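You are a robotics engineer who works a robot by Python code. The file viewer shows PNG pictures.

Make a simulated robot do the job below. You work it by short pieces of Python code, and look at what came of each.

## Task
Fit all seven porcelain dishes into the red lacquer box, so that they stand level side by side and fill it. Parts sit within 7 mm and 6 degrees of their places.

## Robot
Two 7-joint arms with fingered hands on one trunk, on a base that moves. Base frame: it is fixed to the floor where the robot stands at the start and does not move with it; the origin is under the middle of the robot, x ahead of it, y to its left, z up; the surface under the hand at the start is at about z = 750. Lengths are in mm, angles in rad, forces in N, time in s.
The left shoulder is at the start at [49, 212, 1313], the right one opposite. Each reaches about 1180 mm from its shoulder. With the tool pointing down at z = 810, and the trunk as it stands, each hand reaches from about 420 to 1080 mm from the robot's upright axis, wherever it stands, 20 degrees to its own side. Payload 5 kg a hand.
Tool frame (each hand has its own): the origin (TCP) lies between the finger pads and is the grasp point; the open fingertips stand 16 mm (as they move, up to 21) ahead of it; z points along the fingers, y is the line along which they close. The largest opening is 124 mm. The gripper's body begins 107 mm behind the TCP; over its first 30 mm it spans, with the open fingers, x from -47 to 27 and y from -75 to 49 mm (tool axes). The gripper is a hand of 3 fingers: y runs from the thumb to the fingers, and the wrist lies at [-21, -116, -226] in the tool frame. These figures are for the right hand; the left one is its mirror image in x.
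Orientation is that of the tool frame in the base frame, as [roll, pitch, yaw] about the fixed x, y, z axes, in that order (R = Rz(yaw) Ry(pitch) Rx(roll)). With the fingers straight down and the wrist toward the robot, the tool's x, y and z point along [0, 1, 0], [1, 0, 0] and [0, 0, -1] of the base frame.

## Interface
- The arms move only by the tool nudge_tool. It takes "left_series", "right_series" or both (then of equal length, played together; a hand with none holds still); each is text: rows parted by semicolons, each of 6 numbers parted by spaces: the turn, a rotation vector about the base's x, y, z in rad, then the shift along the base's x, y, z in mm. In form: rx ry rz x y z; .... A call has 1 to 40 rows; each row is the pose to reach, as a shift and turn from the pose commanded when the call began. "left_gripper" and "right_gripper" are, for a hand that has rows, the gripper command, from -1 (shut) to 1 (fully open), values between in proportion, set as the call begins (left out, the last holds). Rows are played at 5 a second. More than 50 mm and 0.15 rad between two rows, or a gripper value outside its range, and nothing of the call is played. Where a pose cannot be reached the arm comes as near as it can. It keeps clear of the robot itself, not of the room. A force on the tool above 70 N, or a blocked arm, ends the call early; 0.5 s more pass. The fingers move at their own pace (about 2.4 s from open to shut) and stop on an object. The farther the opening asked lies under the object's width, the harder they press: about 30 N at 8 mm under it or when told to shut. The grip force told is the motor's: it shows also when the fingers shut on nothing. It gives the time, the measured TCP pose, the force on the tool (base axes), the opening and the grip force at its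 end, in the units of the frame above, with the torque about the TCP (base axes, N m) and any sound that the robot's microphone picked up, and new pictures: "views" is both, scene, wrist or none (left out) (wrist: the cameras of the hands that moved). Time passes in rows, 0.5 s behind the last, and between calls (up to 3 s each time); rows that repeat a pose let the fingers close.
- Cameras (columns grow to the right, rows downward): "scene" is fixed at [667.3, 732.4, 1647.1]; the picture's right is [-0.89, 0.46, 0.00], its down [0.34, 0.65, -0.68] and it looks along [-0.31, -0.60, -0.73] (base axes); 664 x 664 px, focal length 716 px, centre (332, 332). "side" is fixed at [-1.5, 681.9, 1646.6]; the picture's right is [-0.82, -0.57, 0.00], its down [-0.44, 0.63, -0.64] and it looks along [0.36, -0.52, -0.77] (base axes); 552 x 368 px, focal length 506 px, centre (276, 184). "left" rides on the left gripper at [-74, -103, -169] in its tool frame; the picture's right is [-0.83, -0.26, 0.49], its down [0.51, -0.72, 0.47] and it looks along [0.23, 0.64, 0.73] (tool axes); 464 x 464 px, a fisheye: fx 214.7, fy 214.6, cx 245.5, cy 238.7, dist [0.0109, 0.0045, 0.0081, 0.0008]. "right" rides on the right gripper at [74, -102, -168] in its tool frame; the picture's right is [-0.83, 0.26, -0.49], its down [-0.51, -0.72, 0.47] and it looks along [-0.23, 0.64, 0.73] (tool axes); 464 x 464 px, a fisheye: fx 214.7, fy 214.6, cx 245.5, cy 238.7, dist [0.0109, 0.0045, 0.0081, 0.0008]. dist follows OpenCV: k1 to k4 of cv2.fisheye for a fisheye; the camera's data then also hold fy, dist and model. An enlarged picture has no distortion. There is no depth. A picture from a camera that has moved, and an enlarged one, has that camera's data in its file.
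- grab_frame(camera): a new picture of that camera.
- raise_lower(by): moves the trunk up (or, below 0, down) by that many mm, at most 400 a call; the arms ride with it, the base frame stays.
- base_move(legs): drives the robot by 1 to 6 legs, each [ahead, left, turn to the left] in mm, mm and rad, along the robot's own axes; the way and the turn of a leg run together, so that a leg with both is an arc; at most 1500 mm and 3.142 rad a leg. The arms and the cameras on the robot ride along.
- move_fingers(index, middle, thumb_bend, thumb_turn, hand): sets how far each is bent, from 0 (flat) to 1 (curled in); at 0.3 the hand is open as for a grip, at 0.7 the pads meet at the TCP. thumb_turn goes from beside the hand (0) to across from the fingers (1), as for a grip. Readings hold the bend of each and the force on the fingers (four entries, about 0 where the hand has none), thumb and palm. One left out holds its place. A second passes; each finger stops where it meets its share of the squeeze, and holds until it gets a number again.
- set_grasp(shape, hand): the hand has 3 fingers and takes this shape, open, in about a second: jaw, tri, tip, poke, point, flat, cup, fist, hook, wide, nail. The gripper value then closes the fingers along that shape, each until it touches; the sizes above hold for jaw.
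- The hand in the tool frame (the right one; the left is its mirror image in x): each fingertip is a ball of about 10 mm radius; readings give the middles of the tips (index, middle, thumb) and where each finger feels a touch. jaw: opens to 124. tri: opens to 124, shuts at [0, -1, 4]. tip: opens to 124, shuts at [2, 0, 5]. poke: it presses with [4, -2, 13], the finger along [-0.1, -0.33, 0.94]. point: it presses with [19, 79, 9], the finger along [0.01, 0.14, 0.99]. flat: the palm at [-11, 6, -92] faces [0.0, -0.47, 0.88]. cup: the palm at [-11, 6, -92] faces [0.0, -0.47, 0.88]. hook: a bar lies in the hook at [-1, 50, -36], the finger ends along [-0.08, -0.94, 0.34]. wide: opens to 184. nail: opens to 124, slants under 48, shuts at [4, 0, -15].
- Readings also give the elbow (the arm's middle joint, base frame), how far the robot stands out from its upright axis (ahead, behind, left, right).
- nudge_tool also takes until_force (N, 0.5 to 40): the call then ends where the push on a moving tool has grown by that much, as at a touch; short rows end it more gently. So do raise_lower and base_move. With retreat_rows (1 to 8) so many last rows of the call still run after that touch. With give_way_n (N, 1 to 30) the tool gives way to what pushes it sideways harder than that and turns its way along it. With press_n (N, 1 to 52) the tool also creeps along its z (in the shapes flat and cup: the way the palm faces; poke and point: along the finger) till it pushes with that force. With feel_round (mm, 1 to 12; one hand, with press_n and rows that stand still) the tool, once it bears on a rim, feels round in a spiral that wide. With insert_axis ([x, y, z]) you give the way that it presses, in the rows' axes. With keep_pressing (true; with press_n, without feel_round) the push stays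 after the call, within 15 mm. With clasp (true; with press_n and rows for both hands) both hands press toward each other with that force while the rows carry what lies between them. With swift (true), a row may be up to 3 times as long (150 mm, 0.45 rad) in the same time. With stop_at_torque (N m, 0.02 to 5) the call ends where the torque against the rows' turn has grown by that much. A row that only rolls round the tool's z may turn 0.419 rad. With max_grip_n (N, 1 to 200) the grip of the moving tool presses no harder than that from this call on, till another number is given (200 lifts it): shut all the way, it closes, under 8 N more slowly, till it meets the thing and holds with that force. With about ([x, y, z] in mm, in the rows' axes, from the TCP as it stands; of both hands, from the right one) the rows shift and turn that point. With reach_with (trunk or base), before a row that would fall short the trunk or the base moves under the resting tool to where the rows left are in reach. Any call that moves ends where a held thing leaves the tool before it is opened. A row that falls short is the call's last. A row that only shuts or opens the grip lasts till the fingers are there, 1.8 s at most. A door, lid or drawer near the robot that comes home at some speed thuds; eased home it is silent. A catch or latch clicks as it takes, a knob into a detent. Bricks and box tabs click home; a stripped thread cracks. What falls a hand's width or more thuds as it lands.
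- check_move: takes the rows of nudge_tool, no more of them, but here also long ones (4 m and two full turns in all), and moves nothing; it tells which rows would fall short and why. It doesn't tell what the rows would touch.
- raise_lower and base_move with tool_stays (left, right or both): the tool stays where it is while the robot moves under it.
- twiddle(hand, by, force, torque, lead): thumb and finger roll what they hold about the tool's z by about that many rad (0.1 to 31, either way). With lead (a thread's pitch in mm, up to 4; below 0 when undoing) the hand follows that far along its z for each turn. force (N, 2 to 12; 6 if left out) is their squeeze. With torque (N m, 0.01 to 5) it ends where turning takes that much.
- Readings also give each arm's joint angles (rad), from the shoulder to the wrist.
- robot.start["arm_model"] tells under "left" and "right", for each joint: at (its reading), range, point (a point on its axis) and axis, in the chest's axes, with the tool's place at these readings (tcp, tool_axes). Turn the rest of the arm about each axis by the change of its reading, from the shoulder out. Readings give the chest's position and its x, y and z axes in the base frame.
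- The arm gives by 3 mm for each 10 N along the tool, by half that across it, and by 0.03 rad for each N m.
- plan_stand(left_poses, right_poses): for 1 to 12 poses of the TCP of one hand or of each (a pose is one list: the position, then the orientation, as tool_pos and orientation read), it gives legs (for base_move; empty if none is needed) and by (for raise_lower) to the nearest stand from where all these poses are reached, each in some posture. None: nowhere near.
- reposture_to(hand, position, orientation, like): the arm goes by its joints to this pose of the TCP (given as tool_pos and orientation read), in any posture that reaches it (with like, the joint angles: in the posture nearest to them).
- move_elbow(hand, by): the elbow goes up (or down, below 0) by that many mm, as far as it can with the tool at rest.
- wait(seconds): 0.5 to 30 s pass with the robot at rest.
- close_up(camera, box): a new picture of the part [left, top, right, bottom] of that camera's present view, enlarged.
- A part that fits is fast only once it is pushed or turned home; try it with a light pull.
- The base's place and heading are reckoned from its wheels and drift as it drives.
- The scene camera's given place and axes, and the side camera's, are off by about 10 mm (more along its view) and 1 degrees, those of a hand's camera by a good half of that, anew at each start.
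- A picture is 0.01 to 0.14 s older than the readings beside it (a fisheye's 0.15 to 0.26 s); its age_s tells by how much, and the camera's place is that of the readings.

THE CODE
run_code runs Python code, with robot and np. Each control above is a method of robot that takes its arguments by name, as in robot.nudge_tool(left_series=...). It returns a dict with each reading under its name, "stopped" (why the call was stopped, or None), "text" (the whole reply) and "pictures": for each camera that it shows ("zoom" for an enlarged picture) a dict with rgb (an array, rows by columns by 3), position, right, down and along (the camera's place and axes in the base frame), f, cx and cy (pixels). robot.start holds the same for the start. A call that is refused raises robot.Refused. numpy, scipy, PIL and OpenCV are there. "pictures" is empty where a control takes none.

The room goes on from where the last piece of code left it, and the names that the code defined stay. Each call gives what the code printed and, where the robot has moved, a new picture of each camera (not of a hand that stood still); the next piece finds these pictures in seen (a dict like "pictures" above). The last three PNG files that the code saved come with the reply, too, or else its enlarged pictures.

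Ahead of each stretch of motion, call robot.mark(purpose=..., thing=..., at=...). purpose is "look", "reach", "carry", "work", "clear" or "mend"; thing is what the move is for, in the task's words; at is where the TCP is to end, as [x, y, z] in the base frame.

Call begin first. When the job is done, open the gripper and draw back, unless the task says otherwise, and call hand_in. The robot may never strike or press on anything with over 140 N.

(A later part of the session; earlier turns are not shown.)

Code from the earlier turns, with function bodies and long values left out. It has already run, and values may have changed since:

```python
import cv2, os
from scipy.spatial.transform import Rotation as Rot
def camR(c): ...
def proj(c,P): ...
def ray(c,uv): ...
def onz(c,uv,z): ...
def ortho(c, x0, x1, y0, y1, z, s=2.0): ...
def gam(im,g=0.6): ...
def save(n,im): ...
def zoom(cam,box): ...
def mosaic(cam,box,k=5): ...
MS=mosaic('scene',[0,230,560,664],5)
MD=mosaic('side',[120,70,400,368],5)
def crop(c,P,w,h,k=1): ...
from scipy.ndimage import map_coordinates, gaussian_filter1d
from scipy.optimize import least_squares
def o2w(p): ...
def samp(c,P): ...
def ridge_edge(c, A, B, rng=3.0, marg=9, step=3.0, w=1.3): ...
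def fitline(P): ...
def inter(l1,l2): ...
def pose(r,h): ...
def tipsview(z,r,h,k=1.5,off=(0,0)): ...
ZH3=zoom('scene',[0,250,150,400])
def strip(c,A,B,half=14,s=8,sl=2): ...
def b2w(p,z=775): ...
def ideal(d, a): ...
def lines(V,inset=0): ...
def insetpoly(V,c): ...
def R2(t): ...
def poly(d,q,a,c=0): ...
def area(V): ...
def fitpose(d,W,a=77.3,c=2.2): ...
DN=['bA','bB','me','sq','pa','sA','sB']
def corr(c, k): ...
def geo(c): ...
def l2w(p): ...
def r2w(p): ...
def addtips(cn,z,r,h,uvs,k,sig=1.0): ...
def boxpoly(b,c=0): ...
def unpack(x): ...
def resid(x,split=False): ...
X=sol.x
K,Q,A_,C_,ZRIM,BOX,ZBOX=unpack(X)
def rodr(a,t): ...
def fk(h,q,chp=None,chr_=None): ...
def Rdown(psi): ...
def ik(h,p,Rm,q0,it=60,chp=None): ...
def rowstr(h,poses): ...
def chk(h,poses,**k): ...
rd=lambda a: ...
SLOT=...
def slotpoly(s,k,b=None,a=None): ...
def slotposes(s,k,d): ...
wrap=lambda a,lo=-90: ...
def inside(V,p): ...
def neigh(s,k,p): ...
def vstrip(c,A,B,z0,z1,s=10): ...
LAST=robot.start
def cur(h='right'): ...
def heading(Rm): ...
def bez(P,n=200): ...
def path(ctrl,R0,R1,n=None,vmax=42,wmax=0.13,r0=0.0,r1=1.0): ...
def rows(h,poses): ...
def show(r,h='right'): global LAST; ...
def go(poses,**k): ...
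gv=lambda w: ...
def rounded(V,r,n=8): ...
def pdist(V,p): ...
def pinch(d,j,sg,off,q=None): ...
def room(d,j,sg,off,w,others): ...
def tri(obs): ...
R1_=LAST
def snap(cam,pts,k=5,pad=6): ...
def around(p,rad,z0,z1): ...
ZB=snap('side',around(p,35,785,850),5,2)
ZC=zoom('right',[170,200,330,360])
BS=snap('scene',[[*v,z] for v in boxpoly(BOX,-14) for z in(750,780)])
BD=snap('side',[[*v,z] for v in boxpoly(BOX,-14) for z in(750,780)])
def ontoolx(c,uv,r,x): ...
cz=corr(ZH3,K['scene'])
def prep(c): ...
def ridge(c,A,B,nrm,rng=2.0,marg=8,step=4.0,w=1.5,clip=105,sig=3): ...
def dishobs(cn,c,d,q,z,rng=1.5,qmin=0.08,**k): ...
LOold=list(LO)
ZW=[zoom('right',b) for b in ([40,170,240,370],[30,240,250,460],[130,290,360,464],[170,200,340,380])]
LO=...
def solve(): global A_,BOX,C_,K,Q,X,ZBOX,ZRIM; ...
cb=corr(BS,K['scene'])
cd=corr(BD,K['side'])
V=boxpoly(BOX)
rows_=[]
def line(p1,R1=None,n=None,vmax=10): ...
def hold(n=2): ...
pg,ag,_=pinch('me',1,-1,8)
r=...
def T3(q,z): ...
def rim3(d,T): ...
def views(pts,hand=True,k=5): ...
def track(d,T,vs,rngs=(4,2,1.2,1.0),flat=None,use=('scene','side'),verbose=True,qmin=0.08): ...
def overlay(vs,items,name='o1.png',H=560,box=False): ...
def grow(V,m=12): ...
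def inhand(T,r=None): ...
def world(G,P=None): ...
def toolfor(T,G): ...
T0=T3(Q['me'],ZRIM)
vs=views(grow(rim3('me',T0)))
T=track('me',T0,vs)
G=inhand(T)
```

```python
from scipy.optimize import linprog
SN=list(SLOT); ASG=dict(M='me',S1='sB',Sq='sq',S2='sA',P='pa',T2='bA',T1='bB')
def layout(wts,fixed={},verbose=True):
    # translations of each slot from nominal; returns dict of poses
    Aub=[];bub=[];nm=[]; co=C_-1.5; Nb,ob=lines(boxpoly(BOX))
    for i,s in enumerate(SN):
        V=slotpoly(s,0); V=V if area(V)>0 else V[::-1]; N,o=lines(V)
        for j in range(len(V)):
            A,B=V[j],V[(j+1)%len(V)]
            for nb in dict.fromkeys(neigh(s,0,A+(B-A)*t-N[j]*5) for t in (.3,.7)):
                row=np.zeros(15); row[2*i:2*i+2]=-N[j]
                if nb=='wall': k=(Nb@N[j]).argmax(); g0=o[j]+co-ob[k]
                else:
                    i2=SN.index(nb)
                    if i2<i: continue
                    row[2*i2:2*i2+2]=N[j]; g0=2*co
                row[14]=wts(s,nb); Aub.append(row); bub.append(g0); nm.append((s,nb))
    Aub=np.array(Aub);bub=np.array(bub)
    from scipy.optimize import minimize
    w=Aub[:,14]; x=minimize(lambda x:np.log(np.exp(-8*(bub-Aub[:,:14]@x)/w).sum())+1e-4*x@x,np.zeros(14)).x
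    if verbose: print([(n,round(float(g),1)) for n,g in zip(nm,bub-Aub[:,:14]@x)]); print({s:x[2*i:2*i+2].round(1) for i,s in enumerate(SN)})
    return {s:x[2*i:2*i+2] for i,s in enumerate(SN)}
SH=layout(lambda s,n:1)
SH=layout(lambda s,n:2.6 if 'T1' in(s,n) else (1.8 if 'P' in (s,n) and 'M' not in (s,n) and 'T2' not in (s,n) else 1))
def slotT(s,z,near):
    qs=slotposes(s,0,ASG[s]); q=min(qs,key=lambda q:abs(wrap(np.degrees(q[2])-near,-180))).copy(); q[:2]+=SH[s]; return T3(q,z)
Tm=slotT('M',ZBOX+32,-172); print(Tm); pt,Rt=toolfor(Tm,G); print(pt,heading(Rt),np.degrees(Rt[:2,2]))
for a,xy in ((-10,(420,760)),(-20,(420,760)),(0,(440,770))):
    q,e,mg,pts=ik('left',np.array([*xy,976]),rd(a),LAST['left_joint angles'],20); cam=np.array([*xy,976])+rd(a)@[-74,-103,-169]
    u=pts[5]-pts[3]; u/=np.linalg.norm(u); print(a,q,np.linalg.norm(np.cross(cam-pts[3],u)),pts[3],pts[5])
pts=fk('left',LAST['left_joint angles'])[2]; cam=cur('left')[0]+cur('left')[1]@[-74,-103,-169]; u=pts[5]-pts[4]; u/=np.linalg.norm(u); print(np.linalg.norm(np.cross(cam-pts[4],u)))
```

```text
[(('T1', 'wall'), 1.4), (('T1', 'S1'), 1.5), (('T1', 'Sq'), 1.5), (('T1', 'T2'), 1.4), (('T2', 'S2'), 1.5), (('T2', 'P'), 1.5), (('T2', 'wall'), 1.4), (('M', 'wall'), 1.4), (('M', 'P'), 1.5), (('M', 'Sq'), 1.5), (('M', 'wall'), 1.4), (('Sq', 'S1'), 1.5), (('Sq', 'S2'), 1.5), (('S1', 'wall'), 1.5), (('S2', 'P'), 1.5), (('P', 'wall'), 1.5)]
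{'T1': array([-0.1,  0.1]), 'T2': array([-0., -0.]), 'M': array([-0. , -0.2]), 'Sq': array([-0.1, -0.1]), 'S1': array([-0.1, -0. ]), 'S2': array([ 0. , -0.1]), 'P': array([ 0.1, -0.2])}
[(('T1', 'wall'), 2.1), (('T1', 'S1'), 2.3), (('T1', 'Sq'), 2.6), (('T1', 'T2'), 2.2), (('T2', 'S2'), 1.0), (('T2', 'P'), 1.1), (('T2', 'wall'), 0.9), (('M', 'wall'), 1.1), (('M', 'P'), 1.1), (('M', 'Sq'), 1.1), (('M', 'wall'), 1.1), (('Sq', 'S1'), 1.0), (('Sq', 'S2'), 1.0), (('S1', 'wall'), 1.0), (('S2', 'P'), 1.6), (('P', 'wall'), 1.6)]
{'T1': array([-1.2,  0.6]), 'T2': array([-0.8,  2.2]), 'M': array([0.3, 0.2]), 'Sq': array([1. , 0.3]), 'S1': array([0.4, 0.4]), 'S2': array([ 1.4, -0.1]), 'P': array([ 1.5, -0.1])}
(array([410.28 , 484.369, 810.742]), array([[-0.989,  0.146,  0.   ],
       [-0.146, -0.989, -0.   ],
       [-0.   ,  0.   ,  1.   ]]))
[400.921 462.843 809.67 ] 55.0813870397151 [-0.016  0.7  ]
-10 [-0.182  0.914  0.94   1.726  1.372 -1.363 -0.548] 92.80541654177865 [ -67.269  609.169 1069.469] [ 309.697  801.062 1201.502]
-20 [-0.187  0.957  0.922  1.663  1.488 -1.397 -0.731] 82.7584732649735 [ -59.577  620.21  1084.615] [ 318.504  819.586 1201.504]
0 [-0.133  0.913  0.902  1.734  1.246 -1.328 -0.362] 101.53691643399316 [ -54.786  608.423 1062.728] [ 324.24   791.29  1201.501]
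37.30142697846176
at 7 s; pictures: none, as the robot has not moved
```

```python
ONTRAY=set(DN)
def clearance(poses,d,G):
    out={'plate':999,'tray':999}
    for P in poses[2:]:
        V=rim3(d,world(G,P)); zb=V[:,2].min()-21.5
        dp=pdist(V[:,:2],np.array([555,325.]))-70
        out['plate']=min(out['plate'],max(dp,zb-810))
        S=np.concatenate([V[i,:2]+(V[(i+1)%len(V),:2]-V[i,:2])*np.linspace(0,1,15)[:,None] for i in range(len(V))])
        for o in ONTRAY-{d}:
            W=poly(o,Q[o],A_); dd=-max(inside(W,s) for s in S); out['tray']=min(out['tray'],max(dd,zb-776))
    return {k:round(float(v)) for k,v in out.items()}
def carrypath(pt,Rt,h0=115,h1=75,side=(-15,0)):
    p0,R0=cur(); m=(p0+pt)/2; m[2]=850; m[:2]+=side
    return path([p0,p0+[0,0,h0*0.6],p0+[0,0,h0],m,pt+[0,0,h1],pt],R0,Rt,r0=0.08,r1=0.92,vmax=40)
PR=carrypath(pt,Rt); print(len(PR),clearance(PR,'me',G),[p.round() for p,_ in PR[:5]])
pl,Rl=cur('left'); PL=path([pl,np.array([420,765,976.])],Rl,rd(-10),n=len(PR))
c=robot.check_move(right_series=rows('right',PR),left_series=rows('left',PL))['text']; print(c[:100])
assert c.startswith('every') and min(clearance(PR,'me',G).values())>8
robot.mark(purpose='carry',thing='yellow triangular dish',at=[float(pt[0]),float(pt[1]),779.0])
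r=robot.nudge_tool(right_series=rows('right',PR),left_series=rows('left',PL)); show(r); ONTRAY.discard('me')
T=world(G); vs=views(np.vstack([grow(rim3('me',T),20),grow(rim3('me',T),25)-[0,0,32]]))
print(T); T=track('me',T,vs,rngs=(6,3,1.5,1)); overlay(vs,[(rim3('me',T),(255,0,0))]); print(inhand(T))
```

```text
16 {'plate': 27, 'tray': 27} [array([474., 106., 785.]), array([474., 107., 802.]), array([472., 114., 824.]), array([467., 133., 843.]), array([460., 162., 855.])]
every row is in reach
left fingertips at the last pose, as now bent (base frame): [[488.0, 744.0, 97
t 11.0 stop None p [399.5 465.4 809.9] head 54.84 tilt [-0.14  0.49] F [-0.8, 0.4, -1.6] M [-0.01, 0.01, 0.02] w 0.0 gf 14.8 ff [8.4, 4.9, 0.0, 0.0, 13.2, 0.1] tips [[8.1, 7.8, 6.0], [-16.0, 8.2, 4.9], [0.6, -10.0, 2.4]]
(array([408.951, 486.891, 810.873]), array([[-0.99 ,  0.142,  0.002],
       [-0.142, -0.99 ,  0.004],
       [ 0.003,  0.003,  1.   ]]))
me p [408.21 486.07 808.2 ] yaw -172.45 up(deg) [4.66 5.93] | sc0:22/-0.09 sc1:20/-0.11 sc2:22/-0.04 si0:21/+0.02 si1:22/-0.07 si2:7/-0.05
(array([ 4.766, 21.901,  1.86 ]), array([[ 0.732, -0.681,  0.   ],
       [-0.675, -0.725,  0.137],
       [-0.093, -0.1  , -0.991]]))
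at 11 s; pictures: scene, right, left, side, o1.png
```

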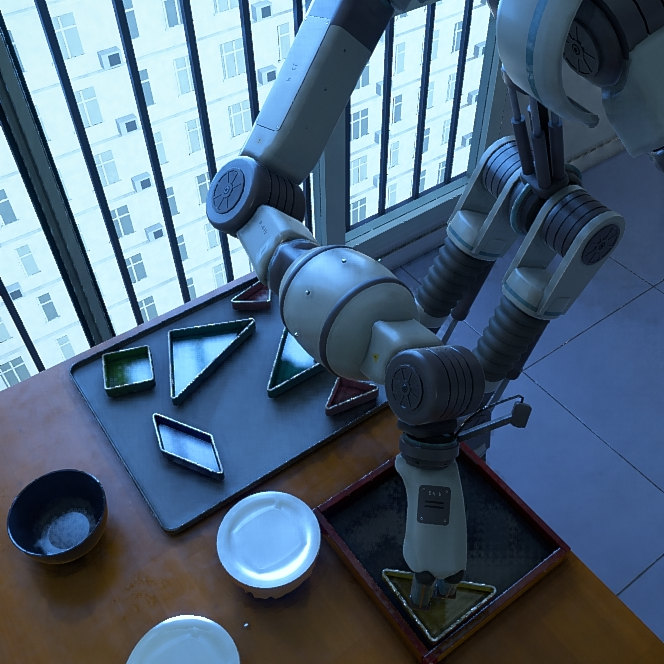

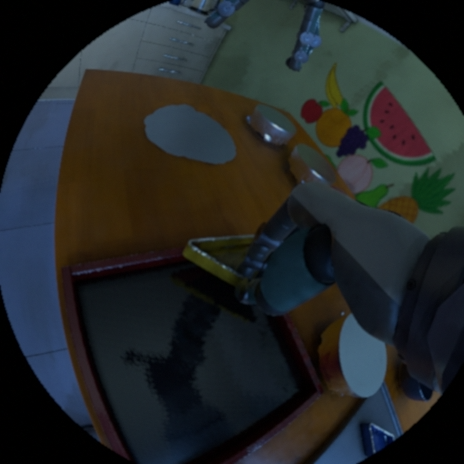

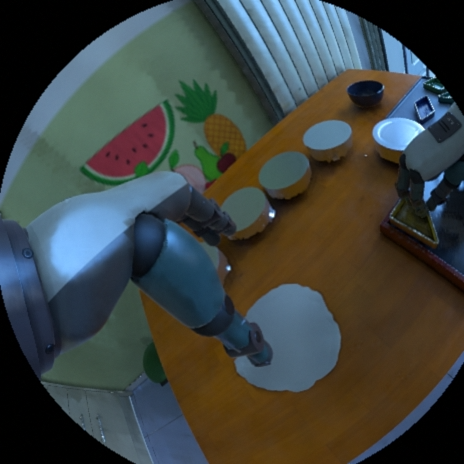

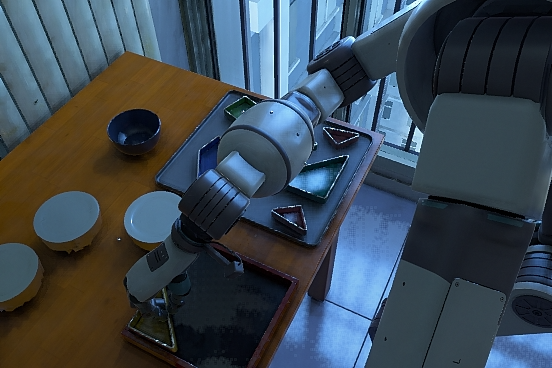

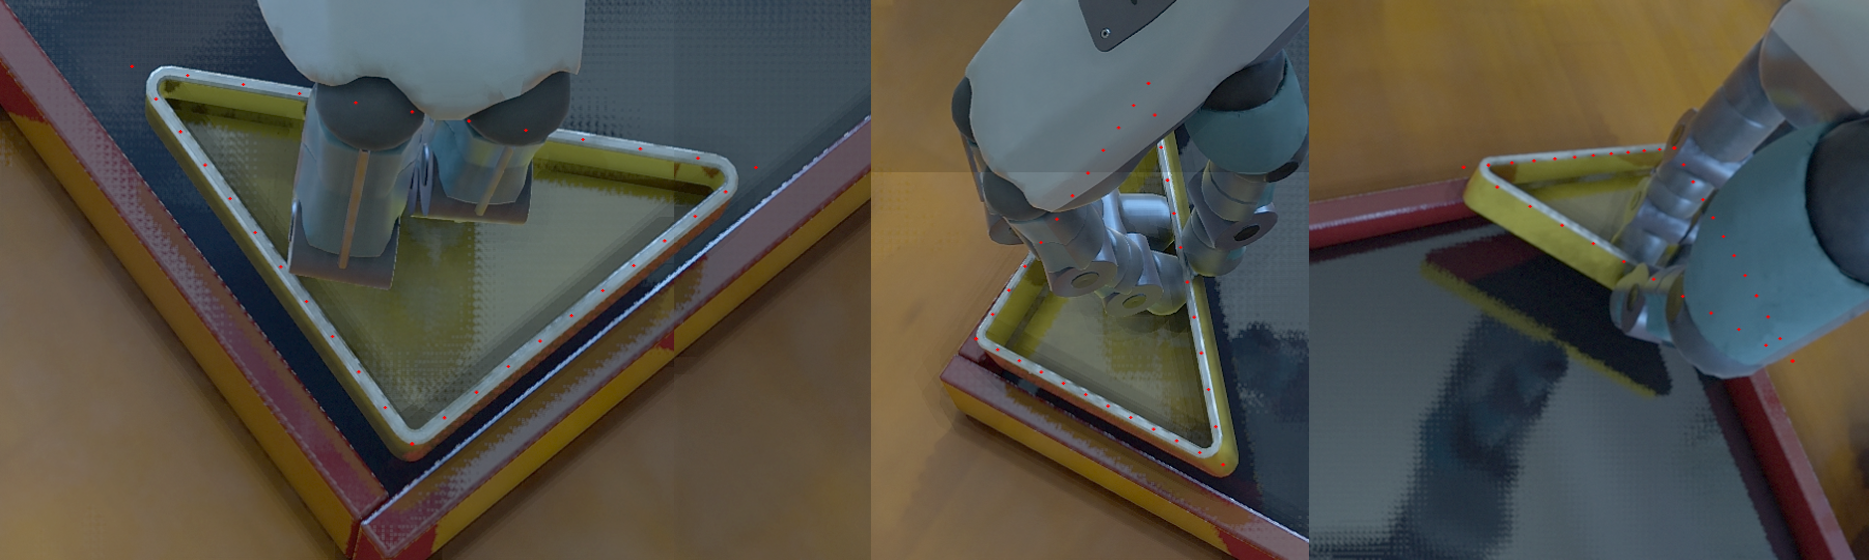

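```python
g=robot.grab_frame(camera='scene'); print([k for k in g.keys()][:12], g.get('right_tool_pos'))
G=inhand(T)
def bvec(x,y): return np.array([*(R2(BOX[2])@[x,y]),0])
Tt=slotT('M',786,-172); Tt=(Tt[0]+bvec(-2.5,-2.5),Tt[1])
pt,Rt=toolfor(Tt,G); pa_,_=toolfor((Tt[0]+[0,0,19],Tt[1]),G); p0,R0=cur()
PR=path([p0,pa_],R0,Rt,n=3)+path([pa_,pt],Rt,Rt,n=4)
r=go(PR,until_force=3)
T=world(G); vs=views(grow(rim3('me',T),25),hand=False); print(T[0],Tt[0]); T=track('me',T,vs); overlay(vs,[(rim3('me',T),(255,0,0))]); G=inhand(T); print(G)
```

```text
['stopped', 'text', 'taken', 'pictures'] None
t 12.9 stop None p [401.5 460.5 783.2] head 55.54 tilt [4.43 6.35] F [-0.9, 0.7, -1.7] M [-0.01, 0.02, 0.02] w 0.0 gf 14.9 ff [8.2, 5.0, 0.0, 0.0, 13.2, 0.0] tips [[8.1, 7.8, 6.0], [-16.0, 8.2, 4.9], [0.6, -10.0, 2.4]]
[409.993 481.296 784.313] [408.173 481.53  786.   ]
me p [408.47 481.11 786.  ] yaw -171.55 up(deg) [0.59 0.43] | sc0:22/-0.10 sc1:20/-0.01 sc2:22/+0.01 si0:21/+0.01 si1:22/+0.02 si2:8/+0.03
(array([ 5.916, 21.117,  0.049]), array([[ 0.732, -0.681, -0.005],
       [-0.673, -0.725,  0.147],
       [-0.104, -0.104, -0.989]]))
at 13 s; pictures: scene, right, side, o1.png
```

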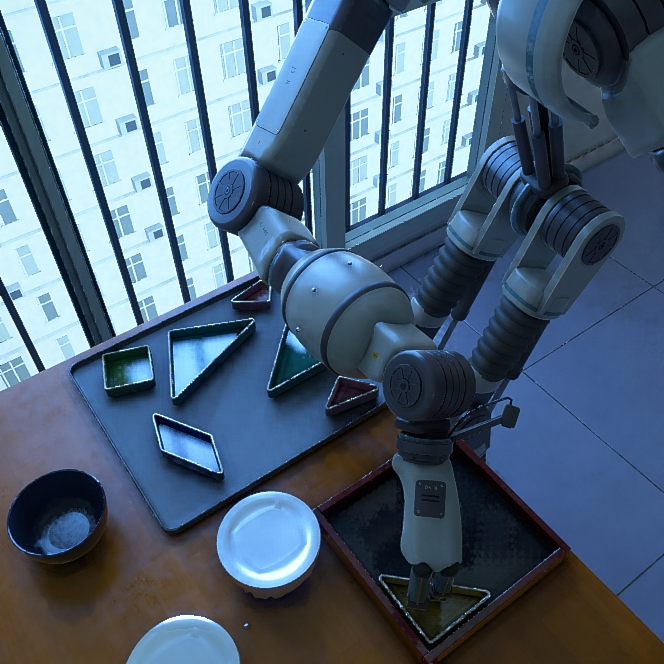

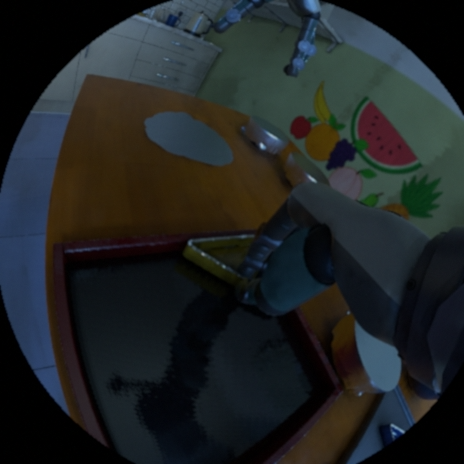

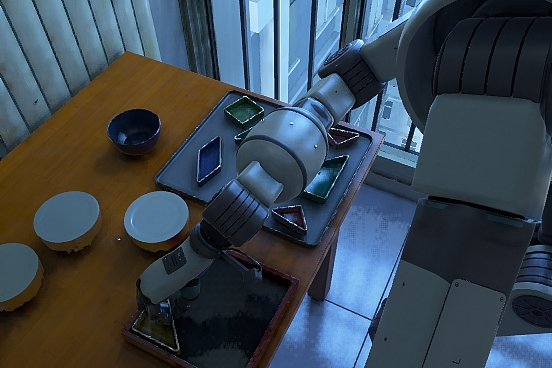

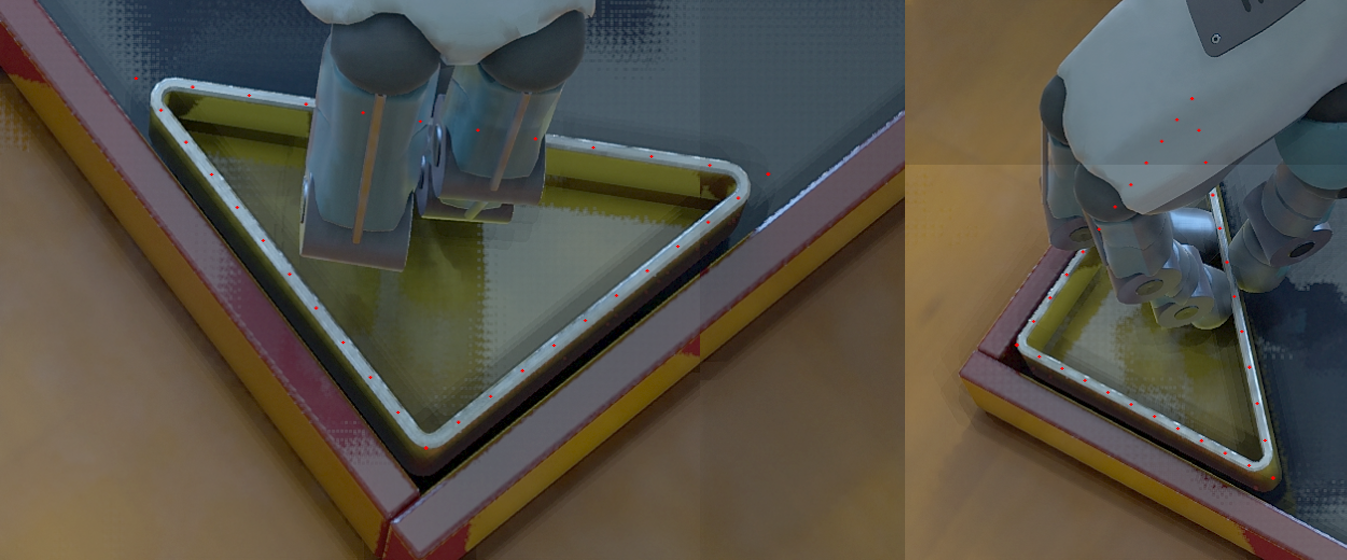

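```python
def dishmove(T,Ts,ns,**k):
    G=inhand(T); p0,R0=cur(); PR=[]
    for Tt,n in zip(Ts,ns):
        p1,R1=toolfor(Tt,G); rv=Rot.from_matrix(R1@R0.T).as_rotvec()
        PR+=[(p0+(p1-p0)*u,Rot.from_rotvec(rv*u).as_matrix()@R0) for u in np.arange(1,n+1)/n]; p0,R0=p1,R1
    return go(PR,**k),G
def gaps(s,T,others):
    d=ASG[s]; V=rounded(rim3(d,T)[:,:2],2.5); out={}
    Nb,ob=lines(boxpoly(BOX))
    for k,nm in enumerate(['right','far','left','near']):
        g=(V@Nb[k]-ob[k]).min()-1.5
        if g<8: out[nm]=round(float(g),1)
    for s2,T2 in others.items():
        if s2==s: continue
        W=rounded(rim3(ASG[s2],T2)[:,:2],2.5)
        def sep(V,W):
            N,o=lines(W); return (o[:,None]-N@V.T).min(1).max()
        g=max(sep(V,W),sep(W,V))-3
        if g<8: out[s2]=round(float(g),1)
    return out
PL_={}
r,G=dishmove(T,[slotT('M',783,-172),slotT('M',776,-172)],[2,5],until_force=2.5); print(r['text'][:200])
T=world(G); vs=views(grow(rim3('me',T),25),hand=False); print(T[0]); T=track('me',T,vs); overlay(vs,[(rim3('me',T),(255,0,0))]); print(gaps('M',T,PL_),r.get('right_mean force'))
```

```text
t 14.7 stop stopped in row 6 (right hand): the force on the tool changed by as much as was asked; the commanded pose now lies on the row's line, as far along as the tool got p [402.  463.7 780.6] head 55.41 tilt [5.13 6.83] F [-0.2, -0.4, -0.5] M [-0.01, 0.02, 0.02] w 0.0 gf 14.8 ff [8.7, 5.1, 0.1, 0.1, 13.8, 0.0] tips [[8.1, 7.8, 6.0], [-16.0, 8.2, 4.9], [0.6, -10.0, 2.4]]
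t: 14.7
left_tool_pos: [420.4, 764.2, 975.1]
left_orientation: [-3.141, -0.002, 1.394]
left_force: [0.1, -0.5, 1.1]
left_moment: [0.01, 0.01, -0.03]
left_gripper_width: 123.6
left_gripper_force: 0.0
l
[408.991 484.259 783.663]
me p [410.41 484.28 781.69] yaw -171.68 up(deg) [ 0.2  -0.33] | sc0:22/-0.00 sc1:20/-0.00 sc2:21/+0.01 si0:22/+0.01 si1:22/-0.08 si2:8/-0.04
{'far': 0.9, 'left': 1.1} None
at 15 s; pictures: scene, right, side, o1.png
```

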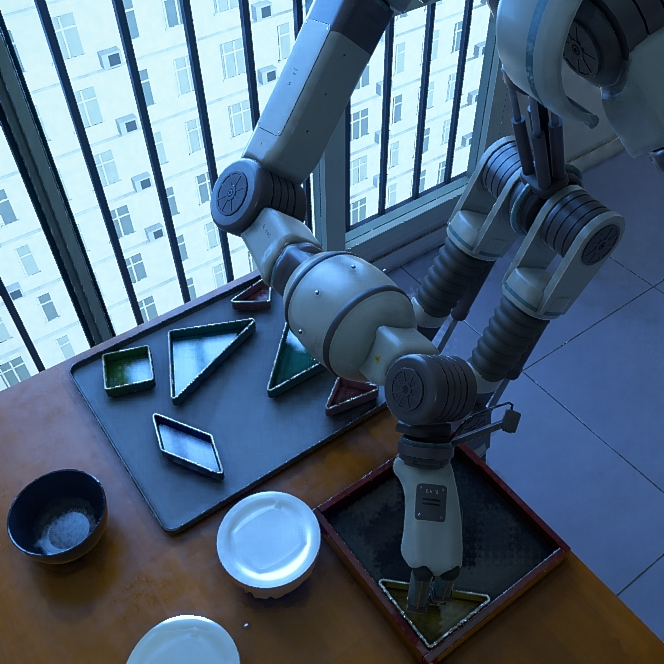

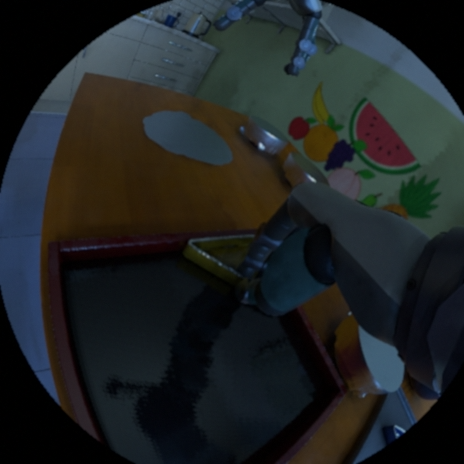

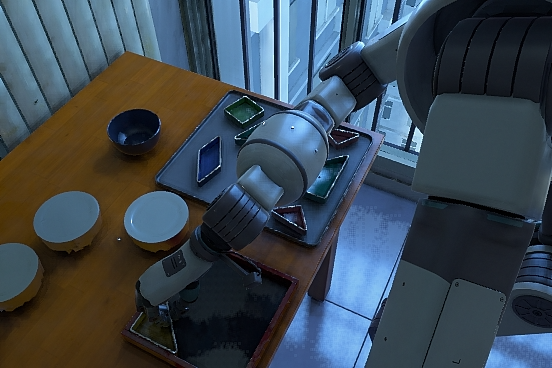

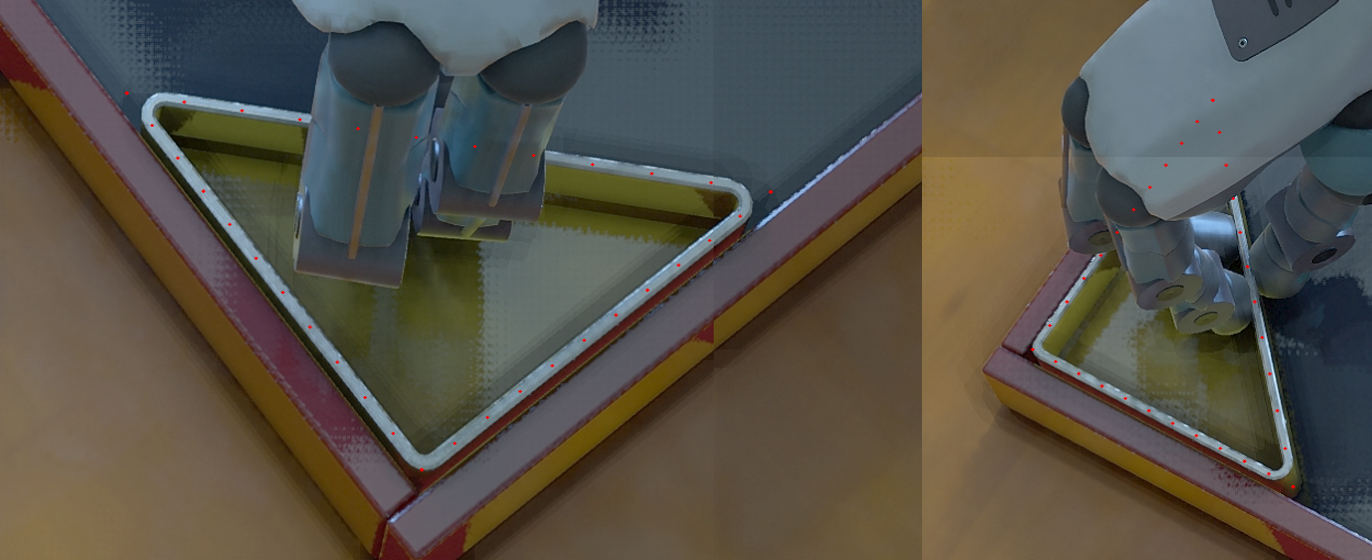

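```python
ZIN=781.7
EST=[np.array([402.8,462.9,780.1]),pose(LAST,'right')[1]]
def cur(h='right'): return (EST[0].copy(),EST[1].copy()) if h=='right' else pose(LAST,h)
def go(poses,**k):
    r=robot.nudge_tool(right_series=rows('right',poses),**k); pm,Rm=pose(r,'right'); p1,R1=poses[-1]; g=0.3
    moved=np.linalg.norm(p1-EST[0])>0.01
    if r['stopped']:
        P=np.array([EST[0]]+[p for p,_ in poses]); S=np.concatenate([P[i]+(P[i+1]-P[i])*np.linspace(0,1,30)[:,None] for i in range(len(poses))])
        i=np.linalg.norm(S-pm,axis=1).argmin(); p1=S[i]; R1=poses[i//30][1]
    print('   reading-est',(pm-p1).round(1),np.degrees(Rot.from_matrix(Rm@R1.T).as_rotvec()).round(2))
    if not moved: g=0
    EST[0]=p1+g*(pm-p1); EST[1]=Rot.from_rotvec(g*Rot.from_matrix(Rm@R1.T).as_rotvec()).as_matrix()@R1
    show(r); return r
def inhand(T): p,Rm=cur(); return Rm.T@(T[0]-p),Rm.T@T[1]
def rdt(a,t): return rd(a)@Rot.from_euler('x',-t,degrees=True).as_matrix()
print(rdt(0,8)[:,2])
def reachpath(pt,Rt,h0=60,h1=55,zm=835):
    p0,R0=cur(); m=(p0+pt)/2; m[2]=zm; m[0]-=15
    return path([p0,p0+[0,0,h0*0.7],p0+[0,0,h0*1.4],m,pt+[0,0,h1],pt],R0,Rt,r0=0.06,r1=0.92,vmax=44)
robot.mark(purpose='clear',thing='yellow triangular dish',at=[*map(float,cur()[0][:2]),820.0])
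r=go(hold(2),right_gripper=gv(16))
pg,ag,_=pinch('sB',2,1,13); PR=reachpath(np.array([*pg,800]),rdt(ag,6.5)); print([p.round() for p,_ in PR])
c=robot.check_move(right_series=rows('right',PR))['text']; assert c.startswith('every'),c
robot.mark(purpose='reach',thing='small red triangular dish',at=[*map(float,pg),773.6])
r=go(PR)
vs=views(grow(rim3('me',T),25),hand=False); PL_['M']=track('me',T,vs); print(gaps('M',PL_['M'],PL_))
p,Rm=cur(); vs=views(around(p,45,760,815)); 
save('o1.png',np.hstack([cv2.resize(x,(int(x.shape[1]*600/x.shape[0]),600)) for x in [tipsview(corr(c,K[cn]),LAST,'right',1.5) for cn,c in vs]]))
```

```text
[ 0.139  0.    -0.99 ]
   reading-est [ 0.2  0.3 -0.2] [ 0.09 -0.07  0.  ]
t 16.2 stop None p [403.  463.2 779.9] head 55.41 tilt [5.2  6.93] F [-0.4, 0.3, -0.2] M [0.02, 0.0, 0.01] w 15.7 gf 0.1 ff [0.0, 0.2, 0.0, 0.1, 0.0, 0.0] tips [[8.3, 17.2, 4.9], [-14.9, 18.5, 4.8], [-0.1, -19.3, 2.7]]
[array([403., 462., 792.]), array([402., 456., 808.]), array([401., 436., 822.]), array([400., 408., 831.]), array([398., 375., 836.]), array([397., 338., 839.]), array([395., 298., 842.]), array([394., 256., 843.]), array([393., 212., 843.]), array([392., 169., 843.]), array([392., 125., 841.]), array([391.,  83., 840.]), array([391.,  43., 838.]), array([391.,   6., 835.]), array([391., -27., 831.]), array([392., -56., 826.]), array([392., -80., 819.]), array([392., -95., 810.]), array([ 393., -100.,  800.])]
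   reading-est [-0.4  0.6  0.8] [ 0.06 -0.03 -0.36]
t 20.4 stop None p [392.1 -99.5 800.8] head 63.09 tilt [2.96 5.84] F [0.3, -0.2, -0.3] M [-0.03, -0.01, -0.01] w 15.7 gf 0.2 ff [0.0, 0.0, 0.0, 0.0, 0.0, 0.0] tips [[8.3, 17.2, 4.9], [-14.9, 18.5, 4.8], [-0.1, -19.3, 2.7]]
me p [410.47 484.2  781.7 ] yaw -171.65 up(deg) [ 0.09 -0.25] | sc0:21/+0.01 sc1:33/-0.01 sc2:21/+0.02 si0:22/+0.11 si1:32/+0.03 si2:22/+0.05
{'far': 0.9, 'left': 1.2}
[352.419 340.059]
[247.958 344.675]
[326.362 232.912]
[214.429 260.627]
[172.286 215.619]
[297.895 209.659]
[340.463 231.453]
[428.139 275.524]
[332.94  395.623]
at 20 s; pictures: scene, right, side, o1.png
```

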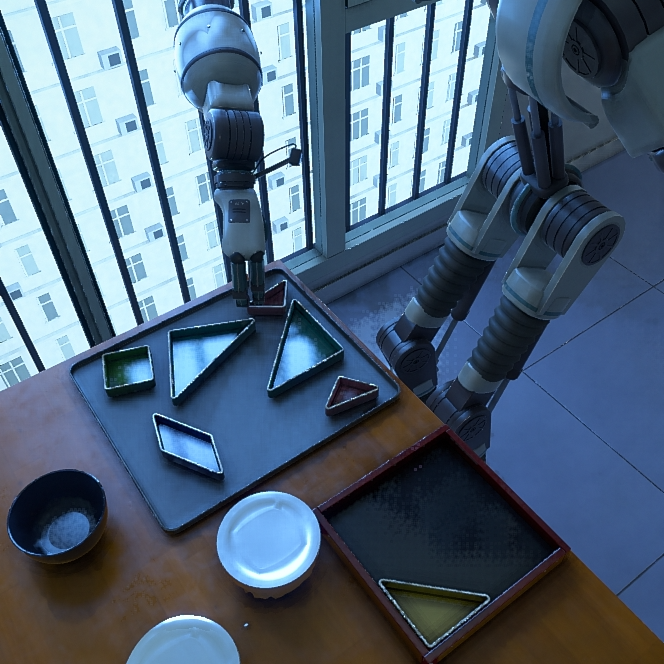

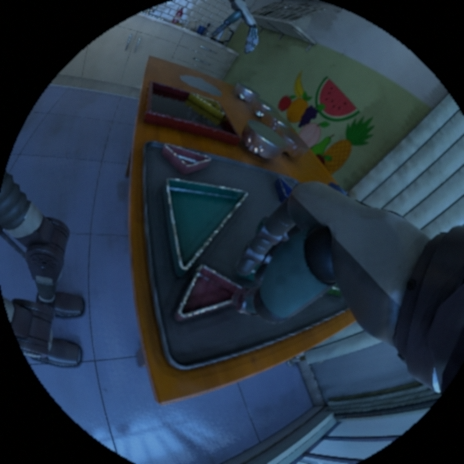

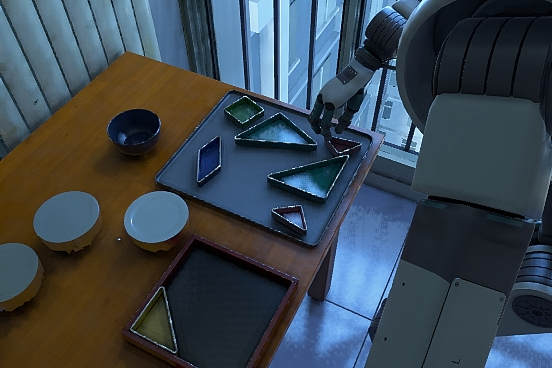

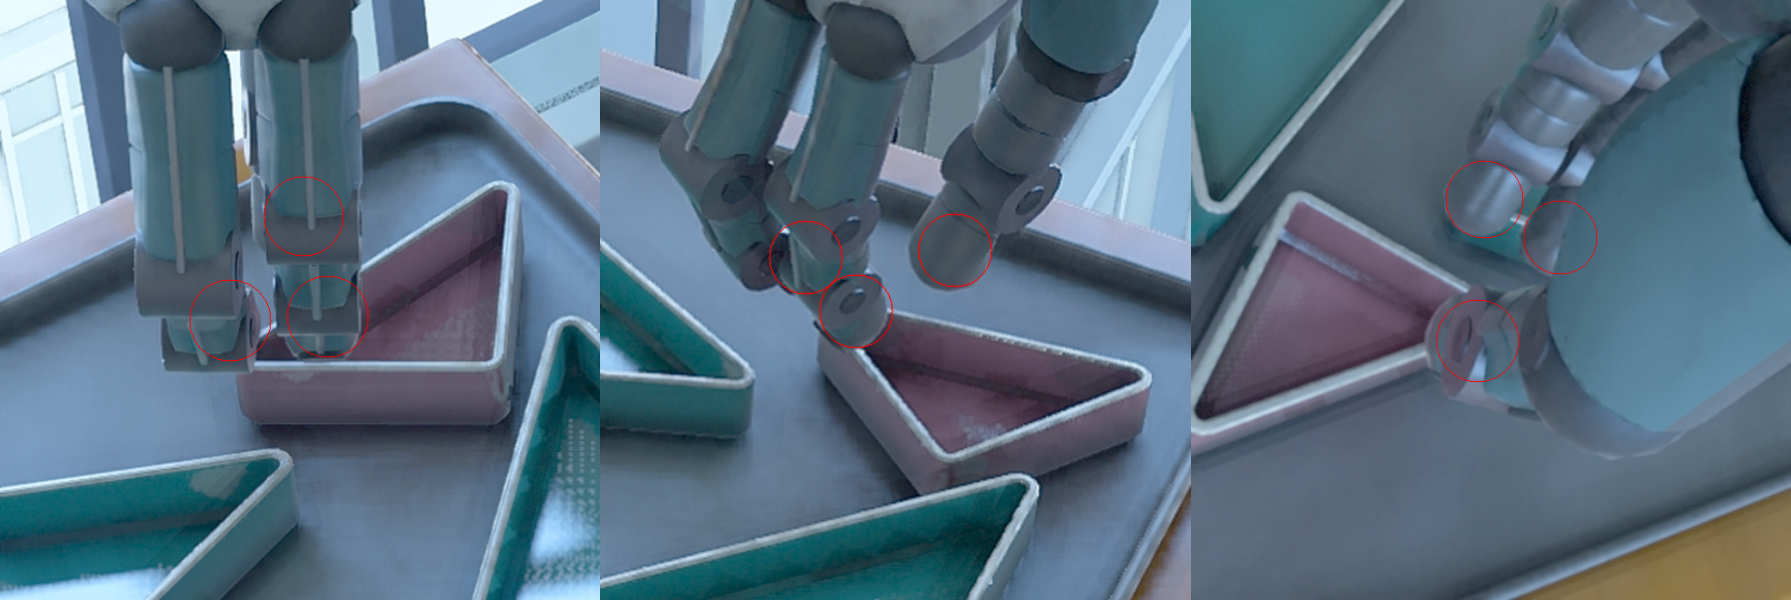

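```python
print(LAST['text'][-900:])
def q_of(T): return np.array([T[0][0],T[0][1],np.arctan2(T[1][1,0],T[1][0,0])])
vt=[('scene',snap('scene',[[x,y,z] for x in(280,690) for y in(-180,210) for z in (775,)],4)),('side',snap('side',[[x,y,775] for x in(280,690) for y in(-180,210)],4))]
save('o1.png',gam(ortho(corr(vt[0][1],K['scene']),250,720,-190,260,ZRIM,2.0)))
for d in sorted(ONTRAY-{'sB'}):
    T_=track(d,T3(Q[d],ZRIM),vt,rngs=(3,1.5,1)); print('   moved',(q_of(T_)-Q[d]).round(2))
```

```text
1.5]]
left_joint angles: [-0.016, 0.841, 0.937, 1.712, 1.271, -1.497, -0.595]
left_elbow: [-34.3, 587.9, 1026.4]
right_tool_pos: [392.1, -99.5, 800.8]
right_orientation: [3.027, 0.0, 2.672]
right_force: [0.3, -0.2, -0.3]
right_moment: [-0.03, -0.01, -0.01]
right_gripper_width: 15.7
right_gripper_force: 0.2
right_shape: jaw
right_bend: [0.65, 0.65, 0.64, 1.0]
right_finger forces: [0.0, 0.0, 0.0, 0.0, 0.0, 0.0]
right_fingertips: [[8.3, 17.2, 4.9], [-14.9, 18.5, 4.8], [-0.1, -19.3, 2.7]]
right_joint angles: [1.18, 1.147, -1.637, 2.344, 0.532, -0.557, 0.403]
right_elbow: [217.4, -633.1, 1159.6]
right joints allow a turn about the tool's z of: [2.269, -4.363]
trunk travel left (down, up): [-500.0, 64.0]
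robot x, y, heading: [1.5, -1.0, -0.001]
stands out: [519.0, 260.0, 864.0, 709.0]
chest position: [30.2, 0.9, 1319.7]
chest axes: [[0.9422, 0.0, -0.335], [0.0, 1.0, 0.0], [0.335, 0.0, 0.9422]]
bA p [515.23 -44.   774.89] yaw 73.39 up(deg) [-0.   -0.06] | sc0:34/-0.03 sc1:18/-0.02 sc2:33/+0.03 si0:34/-0.05 si1:36/+0.03 si2:33/-0.00
   moved [-0.05 -0.02 -0.  ]
bB p [366.87  24.9  774.98] yaw -81.62 up(deg) [-0.01 -0.07] | sc0:34/+0.03 sc1:49/-0.01 sc2:20/+0.07 si0:34/-0.06 si1:49/-0.05 si2:27/-0.08
   moved [ 0.02  0.17 -0.  ]
pa p [595.46 116.82 774.79] yaw -96.61 up(deg) [0.08 0.01] | sc0:14/+0.04 sc1:22/+0.02 sc2:14/+0.16 sc3:15/-0.02 si0:15/+0.05 si1:23/+0.02 si2:15/-0.05 si3:22/+0.07
   moved [ 0.04  0.   -0.  ]
sA p [344.21 143.69 774.34] yaw 43.18 up(deg) [0.47 0.37] | sc0:12/-0.08 sc1:21/+0.05 sc2:14/-0.07 si0:13/-0.02 si1:15/-0.12 si2:12/-0.02
   moved [ 0.11 -0.39 -0.01]
sq p [630.78 -61.96 774.93] yaw -101.47 up(deg) [ 0.01 -0.16] | sc0:15/-0.18 sc1:15/+0.01 sc2:15/-0.04 sc3:9/-0.00 si0:15/+0.03 si1:9/-0.01 si2:15/+0.04 si3:15/+0.00
   moved [-0.05  0.09  0.  ]
at 20 s; pictures: o1.png
```

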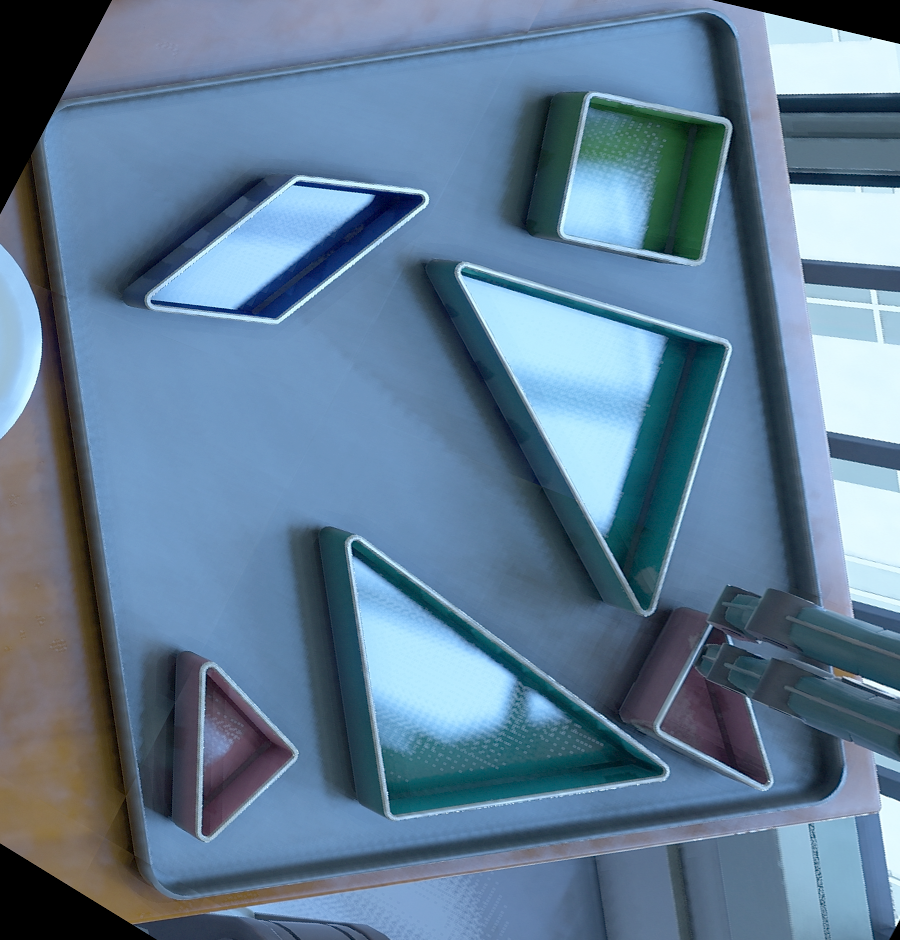

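```python
W=np.array([[720-731/2,260-655/2],[720-612/2,260-722/2],[720-797/2,260-775/2]])
q=fitpose('sB',W)[1]; print(q)
vs=views(grow(rim3('sB',T3(q,ZRIM)),15))
T_=track('sB',T3(q,ZRIM),vs,rngs=(5,3,1.5,1),flat=ZRIM); overlay(vs,[(rim3('sB',T_),(255,0,0))],H=400); Q['sB']=q_of(T_); Q={k:np.array(v) for k,v in Q.items()}
print([room('sB',2,1,o,16,ONTRAY) for o in (5,8,10,13,15,18)])
za=zoom('scene',[200,40,520,360]); zb=zoom('side',[170,0,440,180]); save('o2.png',gam(za['rgb'],0.7)); save('o3.png',cv2.resize(gam(zb['rgb'],0.7),None,fx=1.6,fy=1.6))
```

```text
[363.451 -99.08   -2.078]
sB p [364.95 -98.26 774.82] yaw -118.27 up(deg) [-0. -0.] | sc0:14/+0.10 sc1:6/+0.14 sc2:11/+0.04 si0:14/+0.04 si1:16/+0.07 si2:10/+0.09
[(5, [np.float64(6.5), np.float64(-0.9), np.float64(3.2)], 'com 6'), (8, [np.float64(6.5), np.float64(0.2), np.float64(5.3)], 'com 3'), (10, [np.float64(6.5), np.float64(1.3), np.float64(6.5)], 'com 1'), (13, [np.float64(6.5), np.float64(3.2), np.float64(6.5)], 'com -2'), (15, [np.float64(6.5), np.float64(4.7), np.float64(6.5)], 'com -4'), (18, [np.float64(4.6), np.float64(6.5), np.float64(4.9)], 'com -7')]
at 20 s; pictures: o1.png, o2.png, o3.png
```

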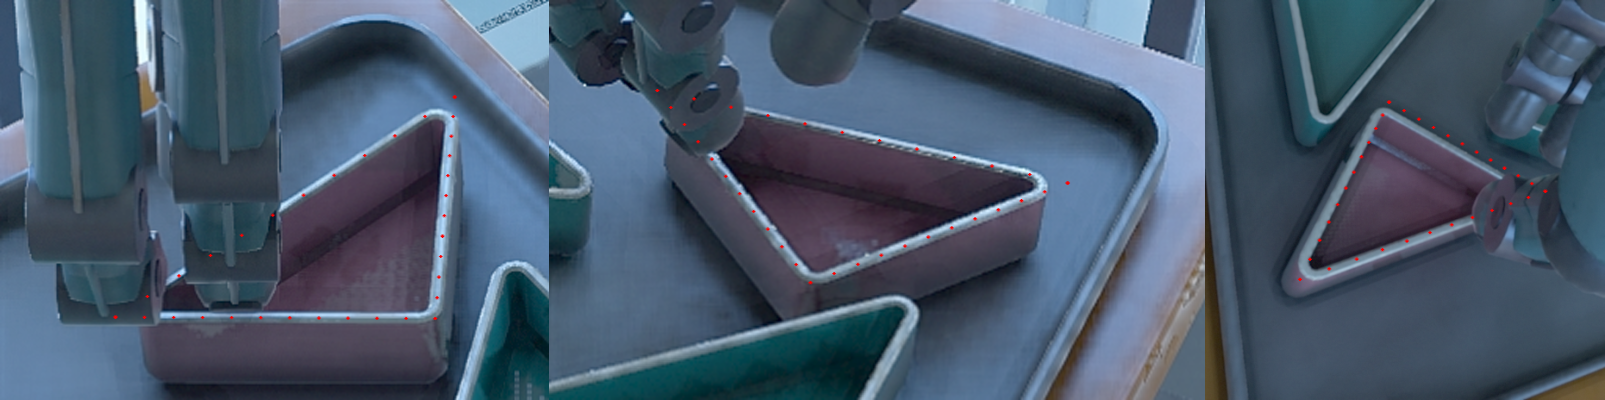

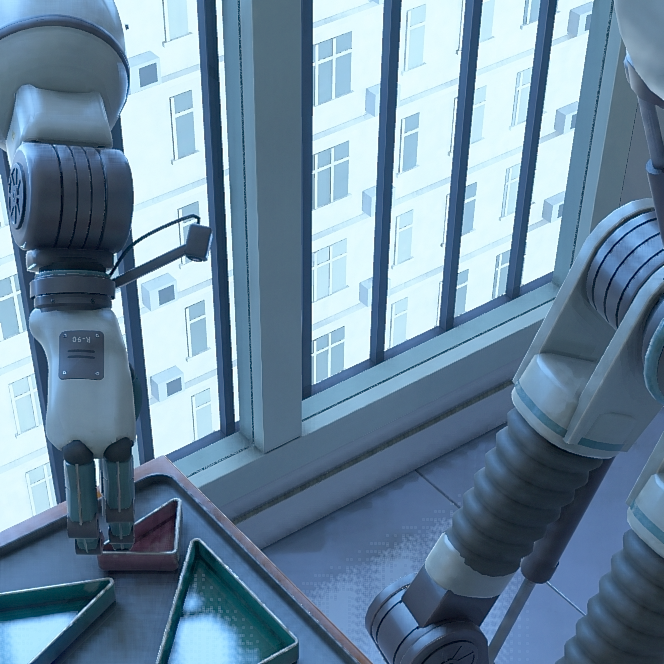

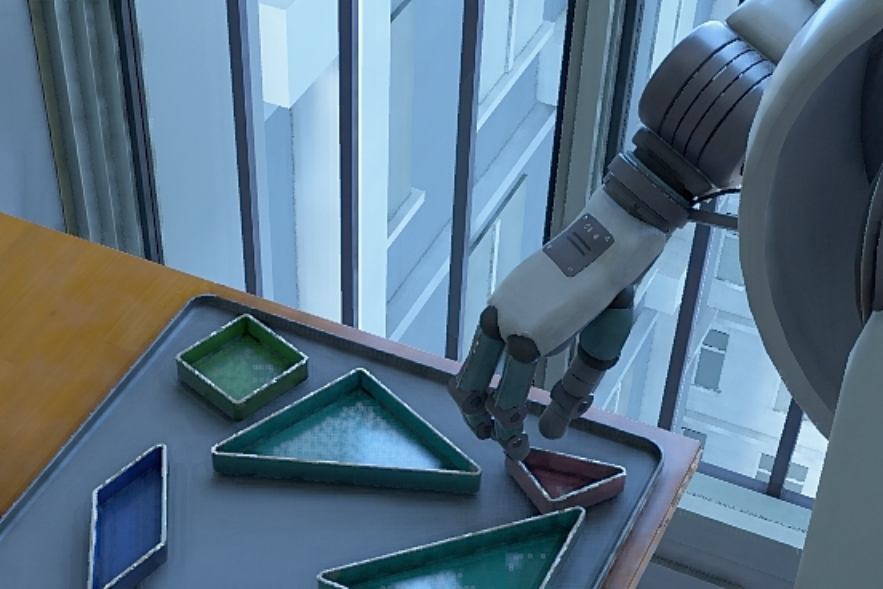

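```python
fl=onz(corr(za,K['scene']),np.array([[265,548],[505,423.]]),0); print(fl); ywall=np.interp(217,[-1000,1000],np.polyval(np.polyfit(fl[:,0],fl[:,1],1),[-1000,1000])); print('wall y at elbow',ywall)
assert ywall<-740
def pick(d,j,sg,off,tau,z=773.6,grip=15):
    pg,ag,_=pinch(d,j,sg,off); p0,R0=cur(); pt=np.array([*pg,z]); up=np.array([*pg,793.0])
    dxy=np.linalg.norm(p0[:2]-pg)
    PR=path([p0,up],R0,rdt(ag,tau),n=2 if dxy<6 else 4)+path([up,pt],rdt(ag,tau),rdt(ag,tau),n=3)
    r=go(PR,until_force=3)
    if r['stopped'] and cur()[0][2]>z+2.5: return False
    r=go(hold(2),right_gripper=-1,max_grip_n=grip); print(r.get('right_touch')); return True
robot.mark(purpose='reach',thing='small red triangular dish',at=[*map(float,pinch('sB',2,1,14.5)[0]),773.6])
ok=pick('sB',2,1,14.5,6.5)
T=T3(Q['sB'],ZRIM); vs=views(grow(rim3('sB',T),15)); T=track('sB',T,vs); overlay(vs,[(rim3('sB',T),(255,0,0))],H=400); G=inhand(T); print(G)
```

```text
[[ -44.622 -720.368   -0.   ]
 [-533.825 -793.312    0.   ]]
wall y at elbow -681.3579856032848
Traceback (most recent call last):
  File "code29", line 3, in <module>
    assert ywall<-740
           ^^^^^^^^^^
AssertionError
at 20 s; pictures: none, as the robot has not moved
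```

```python
ca=corr(za,K['scene']); cb_=corr(zb,K['side'])
def az(u1,u2):
    d1=ray(ca,np.array(u1,float))[:2]; d2=ray(cb_,np.array(u2,float)/1.6)[:2]
    t=np.linalg.solve(np.c_[d1,-d2],cb_['position'][:2]-ca['position'][:2]); return ca['position'][:2]+d1*t[0]
for nm,u1,u2 in [('post',(278,250),(590,50)),('bar1',(215,200),(465,150)),('bar2',(138,430),(348,150)),('barR',(381,300),(690,300))]:
    p=az(u1,u2); print(nm,p,'beyond foot line',(np.polyval(np.polyfit(fl[:,0],fl[:,1],1),p[0])-p[1]).round())
zr=zoom('right',[200,340,420,464]); save('o1.png',gam(zr['rgb'],0.6))
zs=zoom('scene',[100,0,420,320]); save('o2.png',gam(zs['rgb'],0.6))
pg,ag,_=pinch('sB',2,1,14.5); print(pg,ag)
q0=np.array(LAST['right_joint angles']); q,e,mg,pts=ik('right',np.array([*pg,773.6]),rdt(ag,6.5),q0,8); print(fk('right',q0)[2][3],pts[3],q)
```

```text
post [313.451  44.066] beyond foot line -711.0
bar1 [364.492  67.574] beyond foot line -727.0
bar2 [428.423  79.132] beyond foot line -729.0
barR [239.874  47.167] beyond foot line -725.0
[373.24  -76.031] 61.73126034690776
[ 217.866 -632.087 1158.199] [ 218.222 -617.074 1122.598] [ 1.073  1.085 -1.607  2.332  0.373 -0.607  0.512]
at 20 s; pictures: o1.png, o2.png
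```

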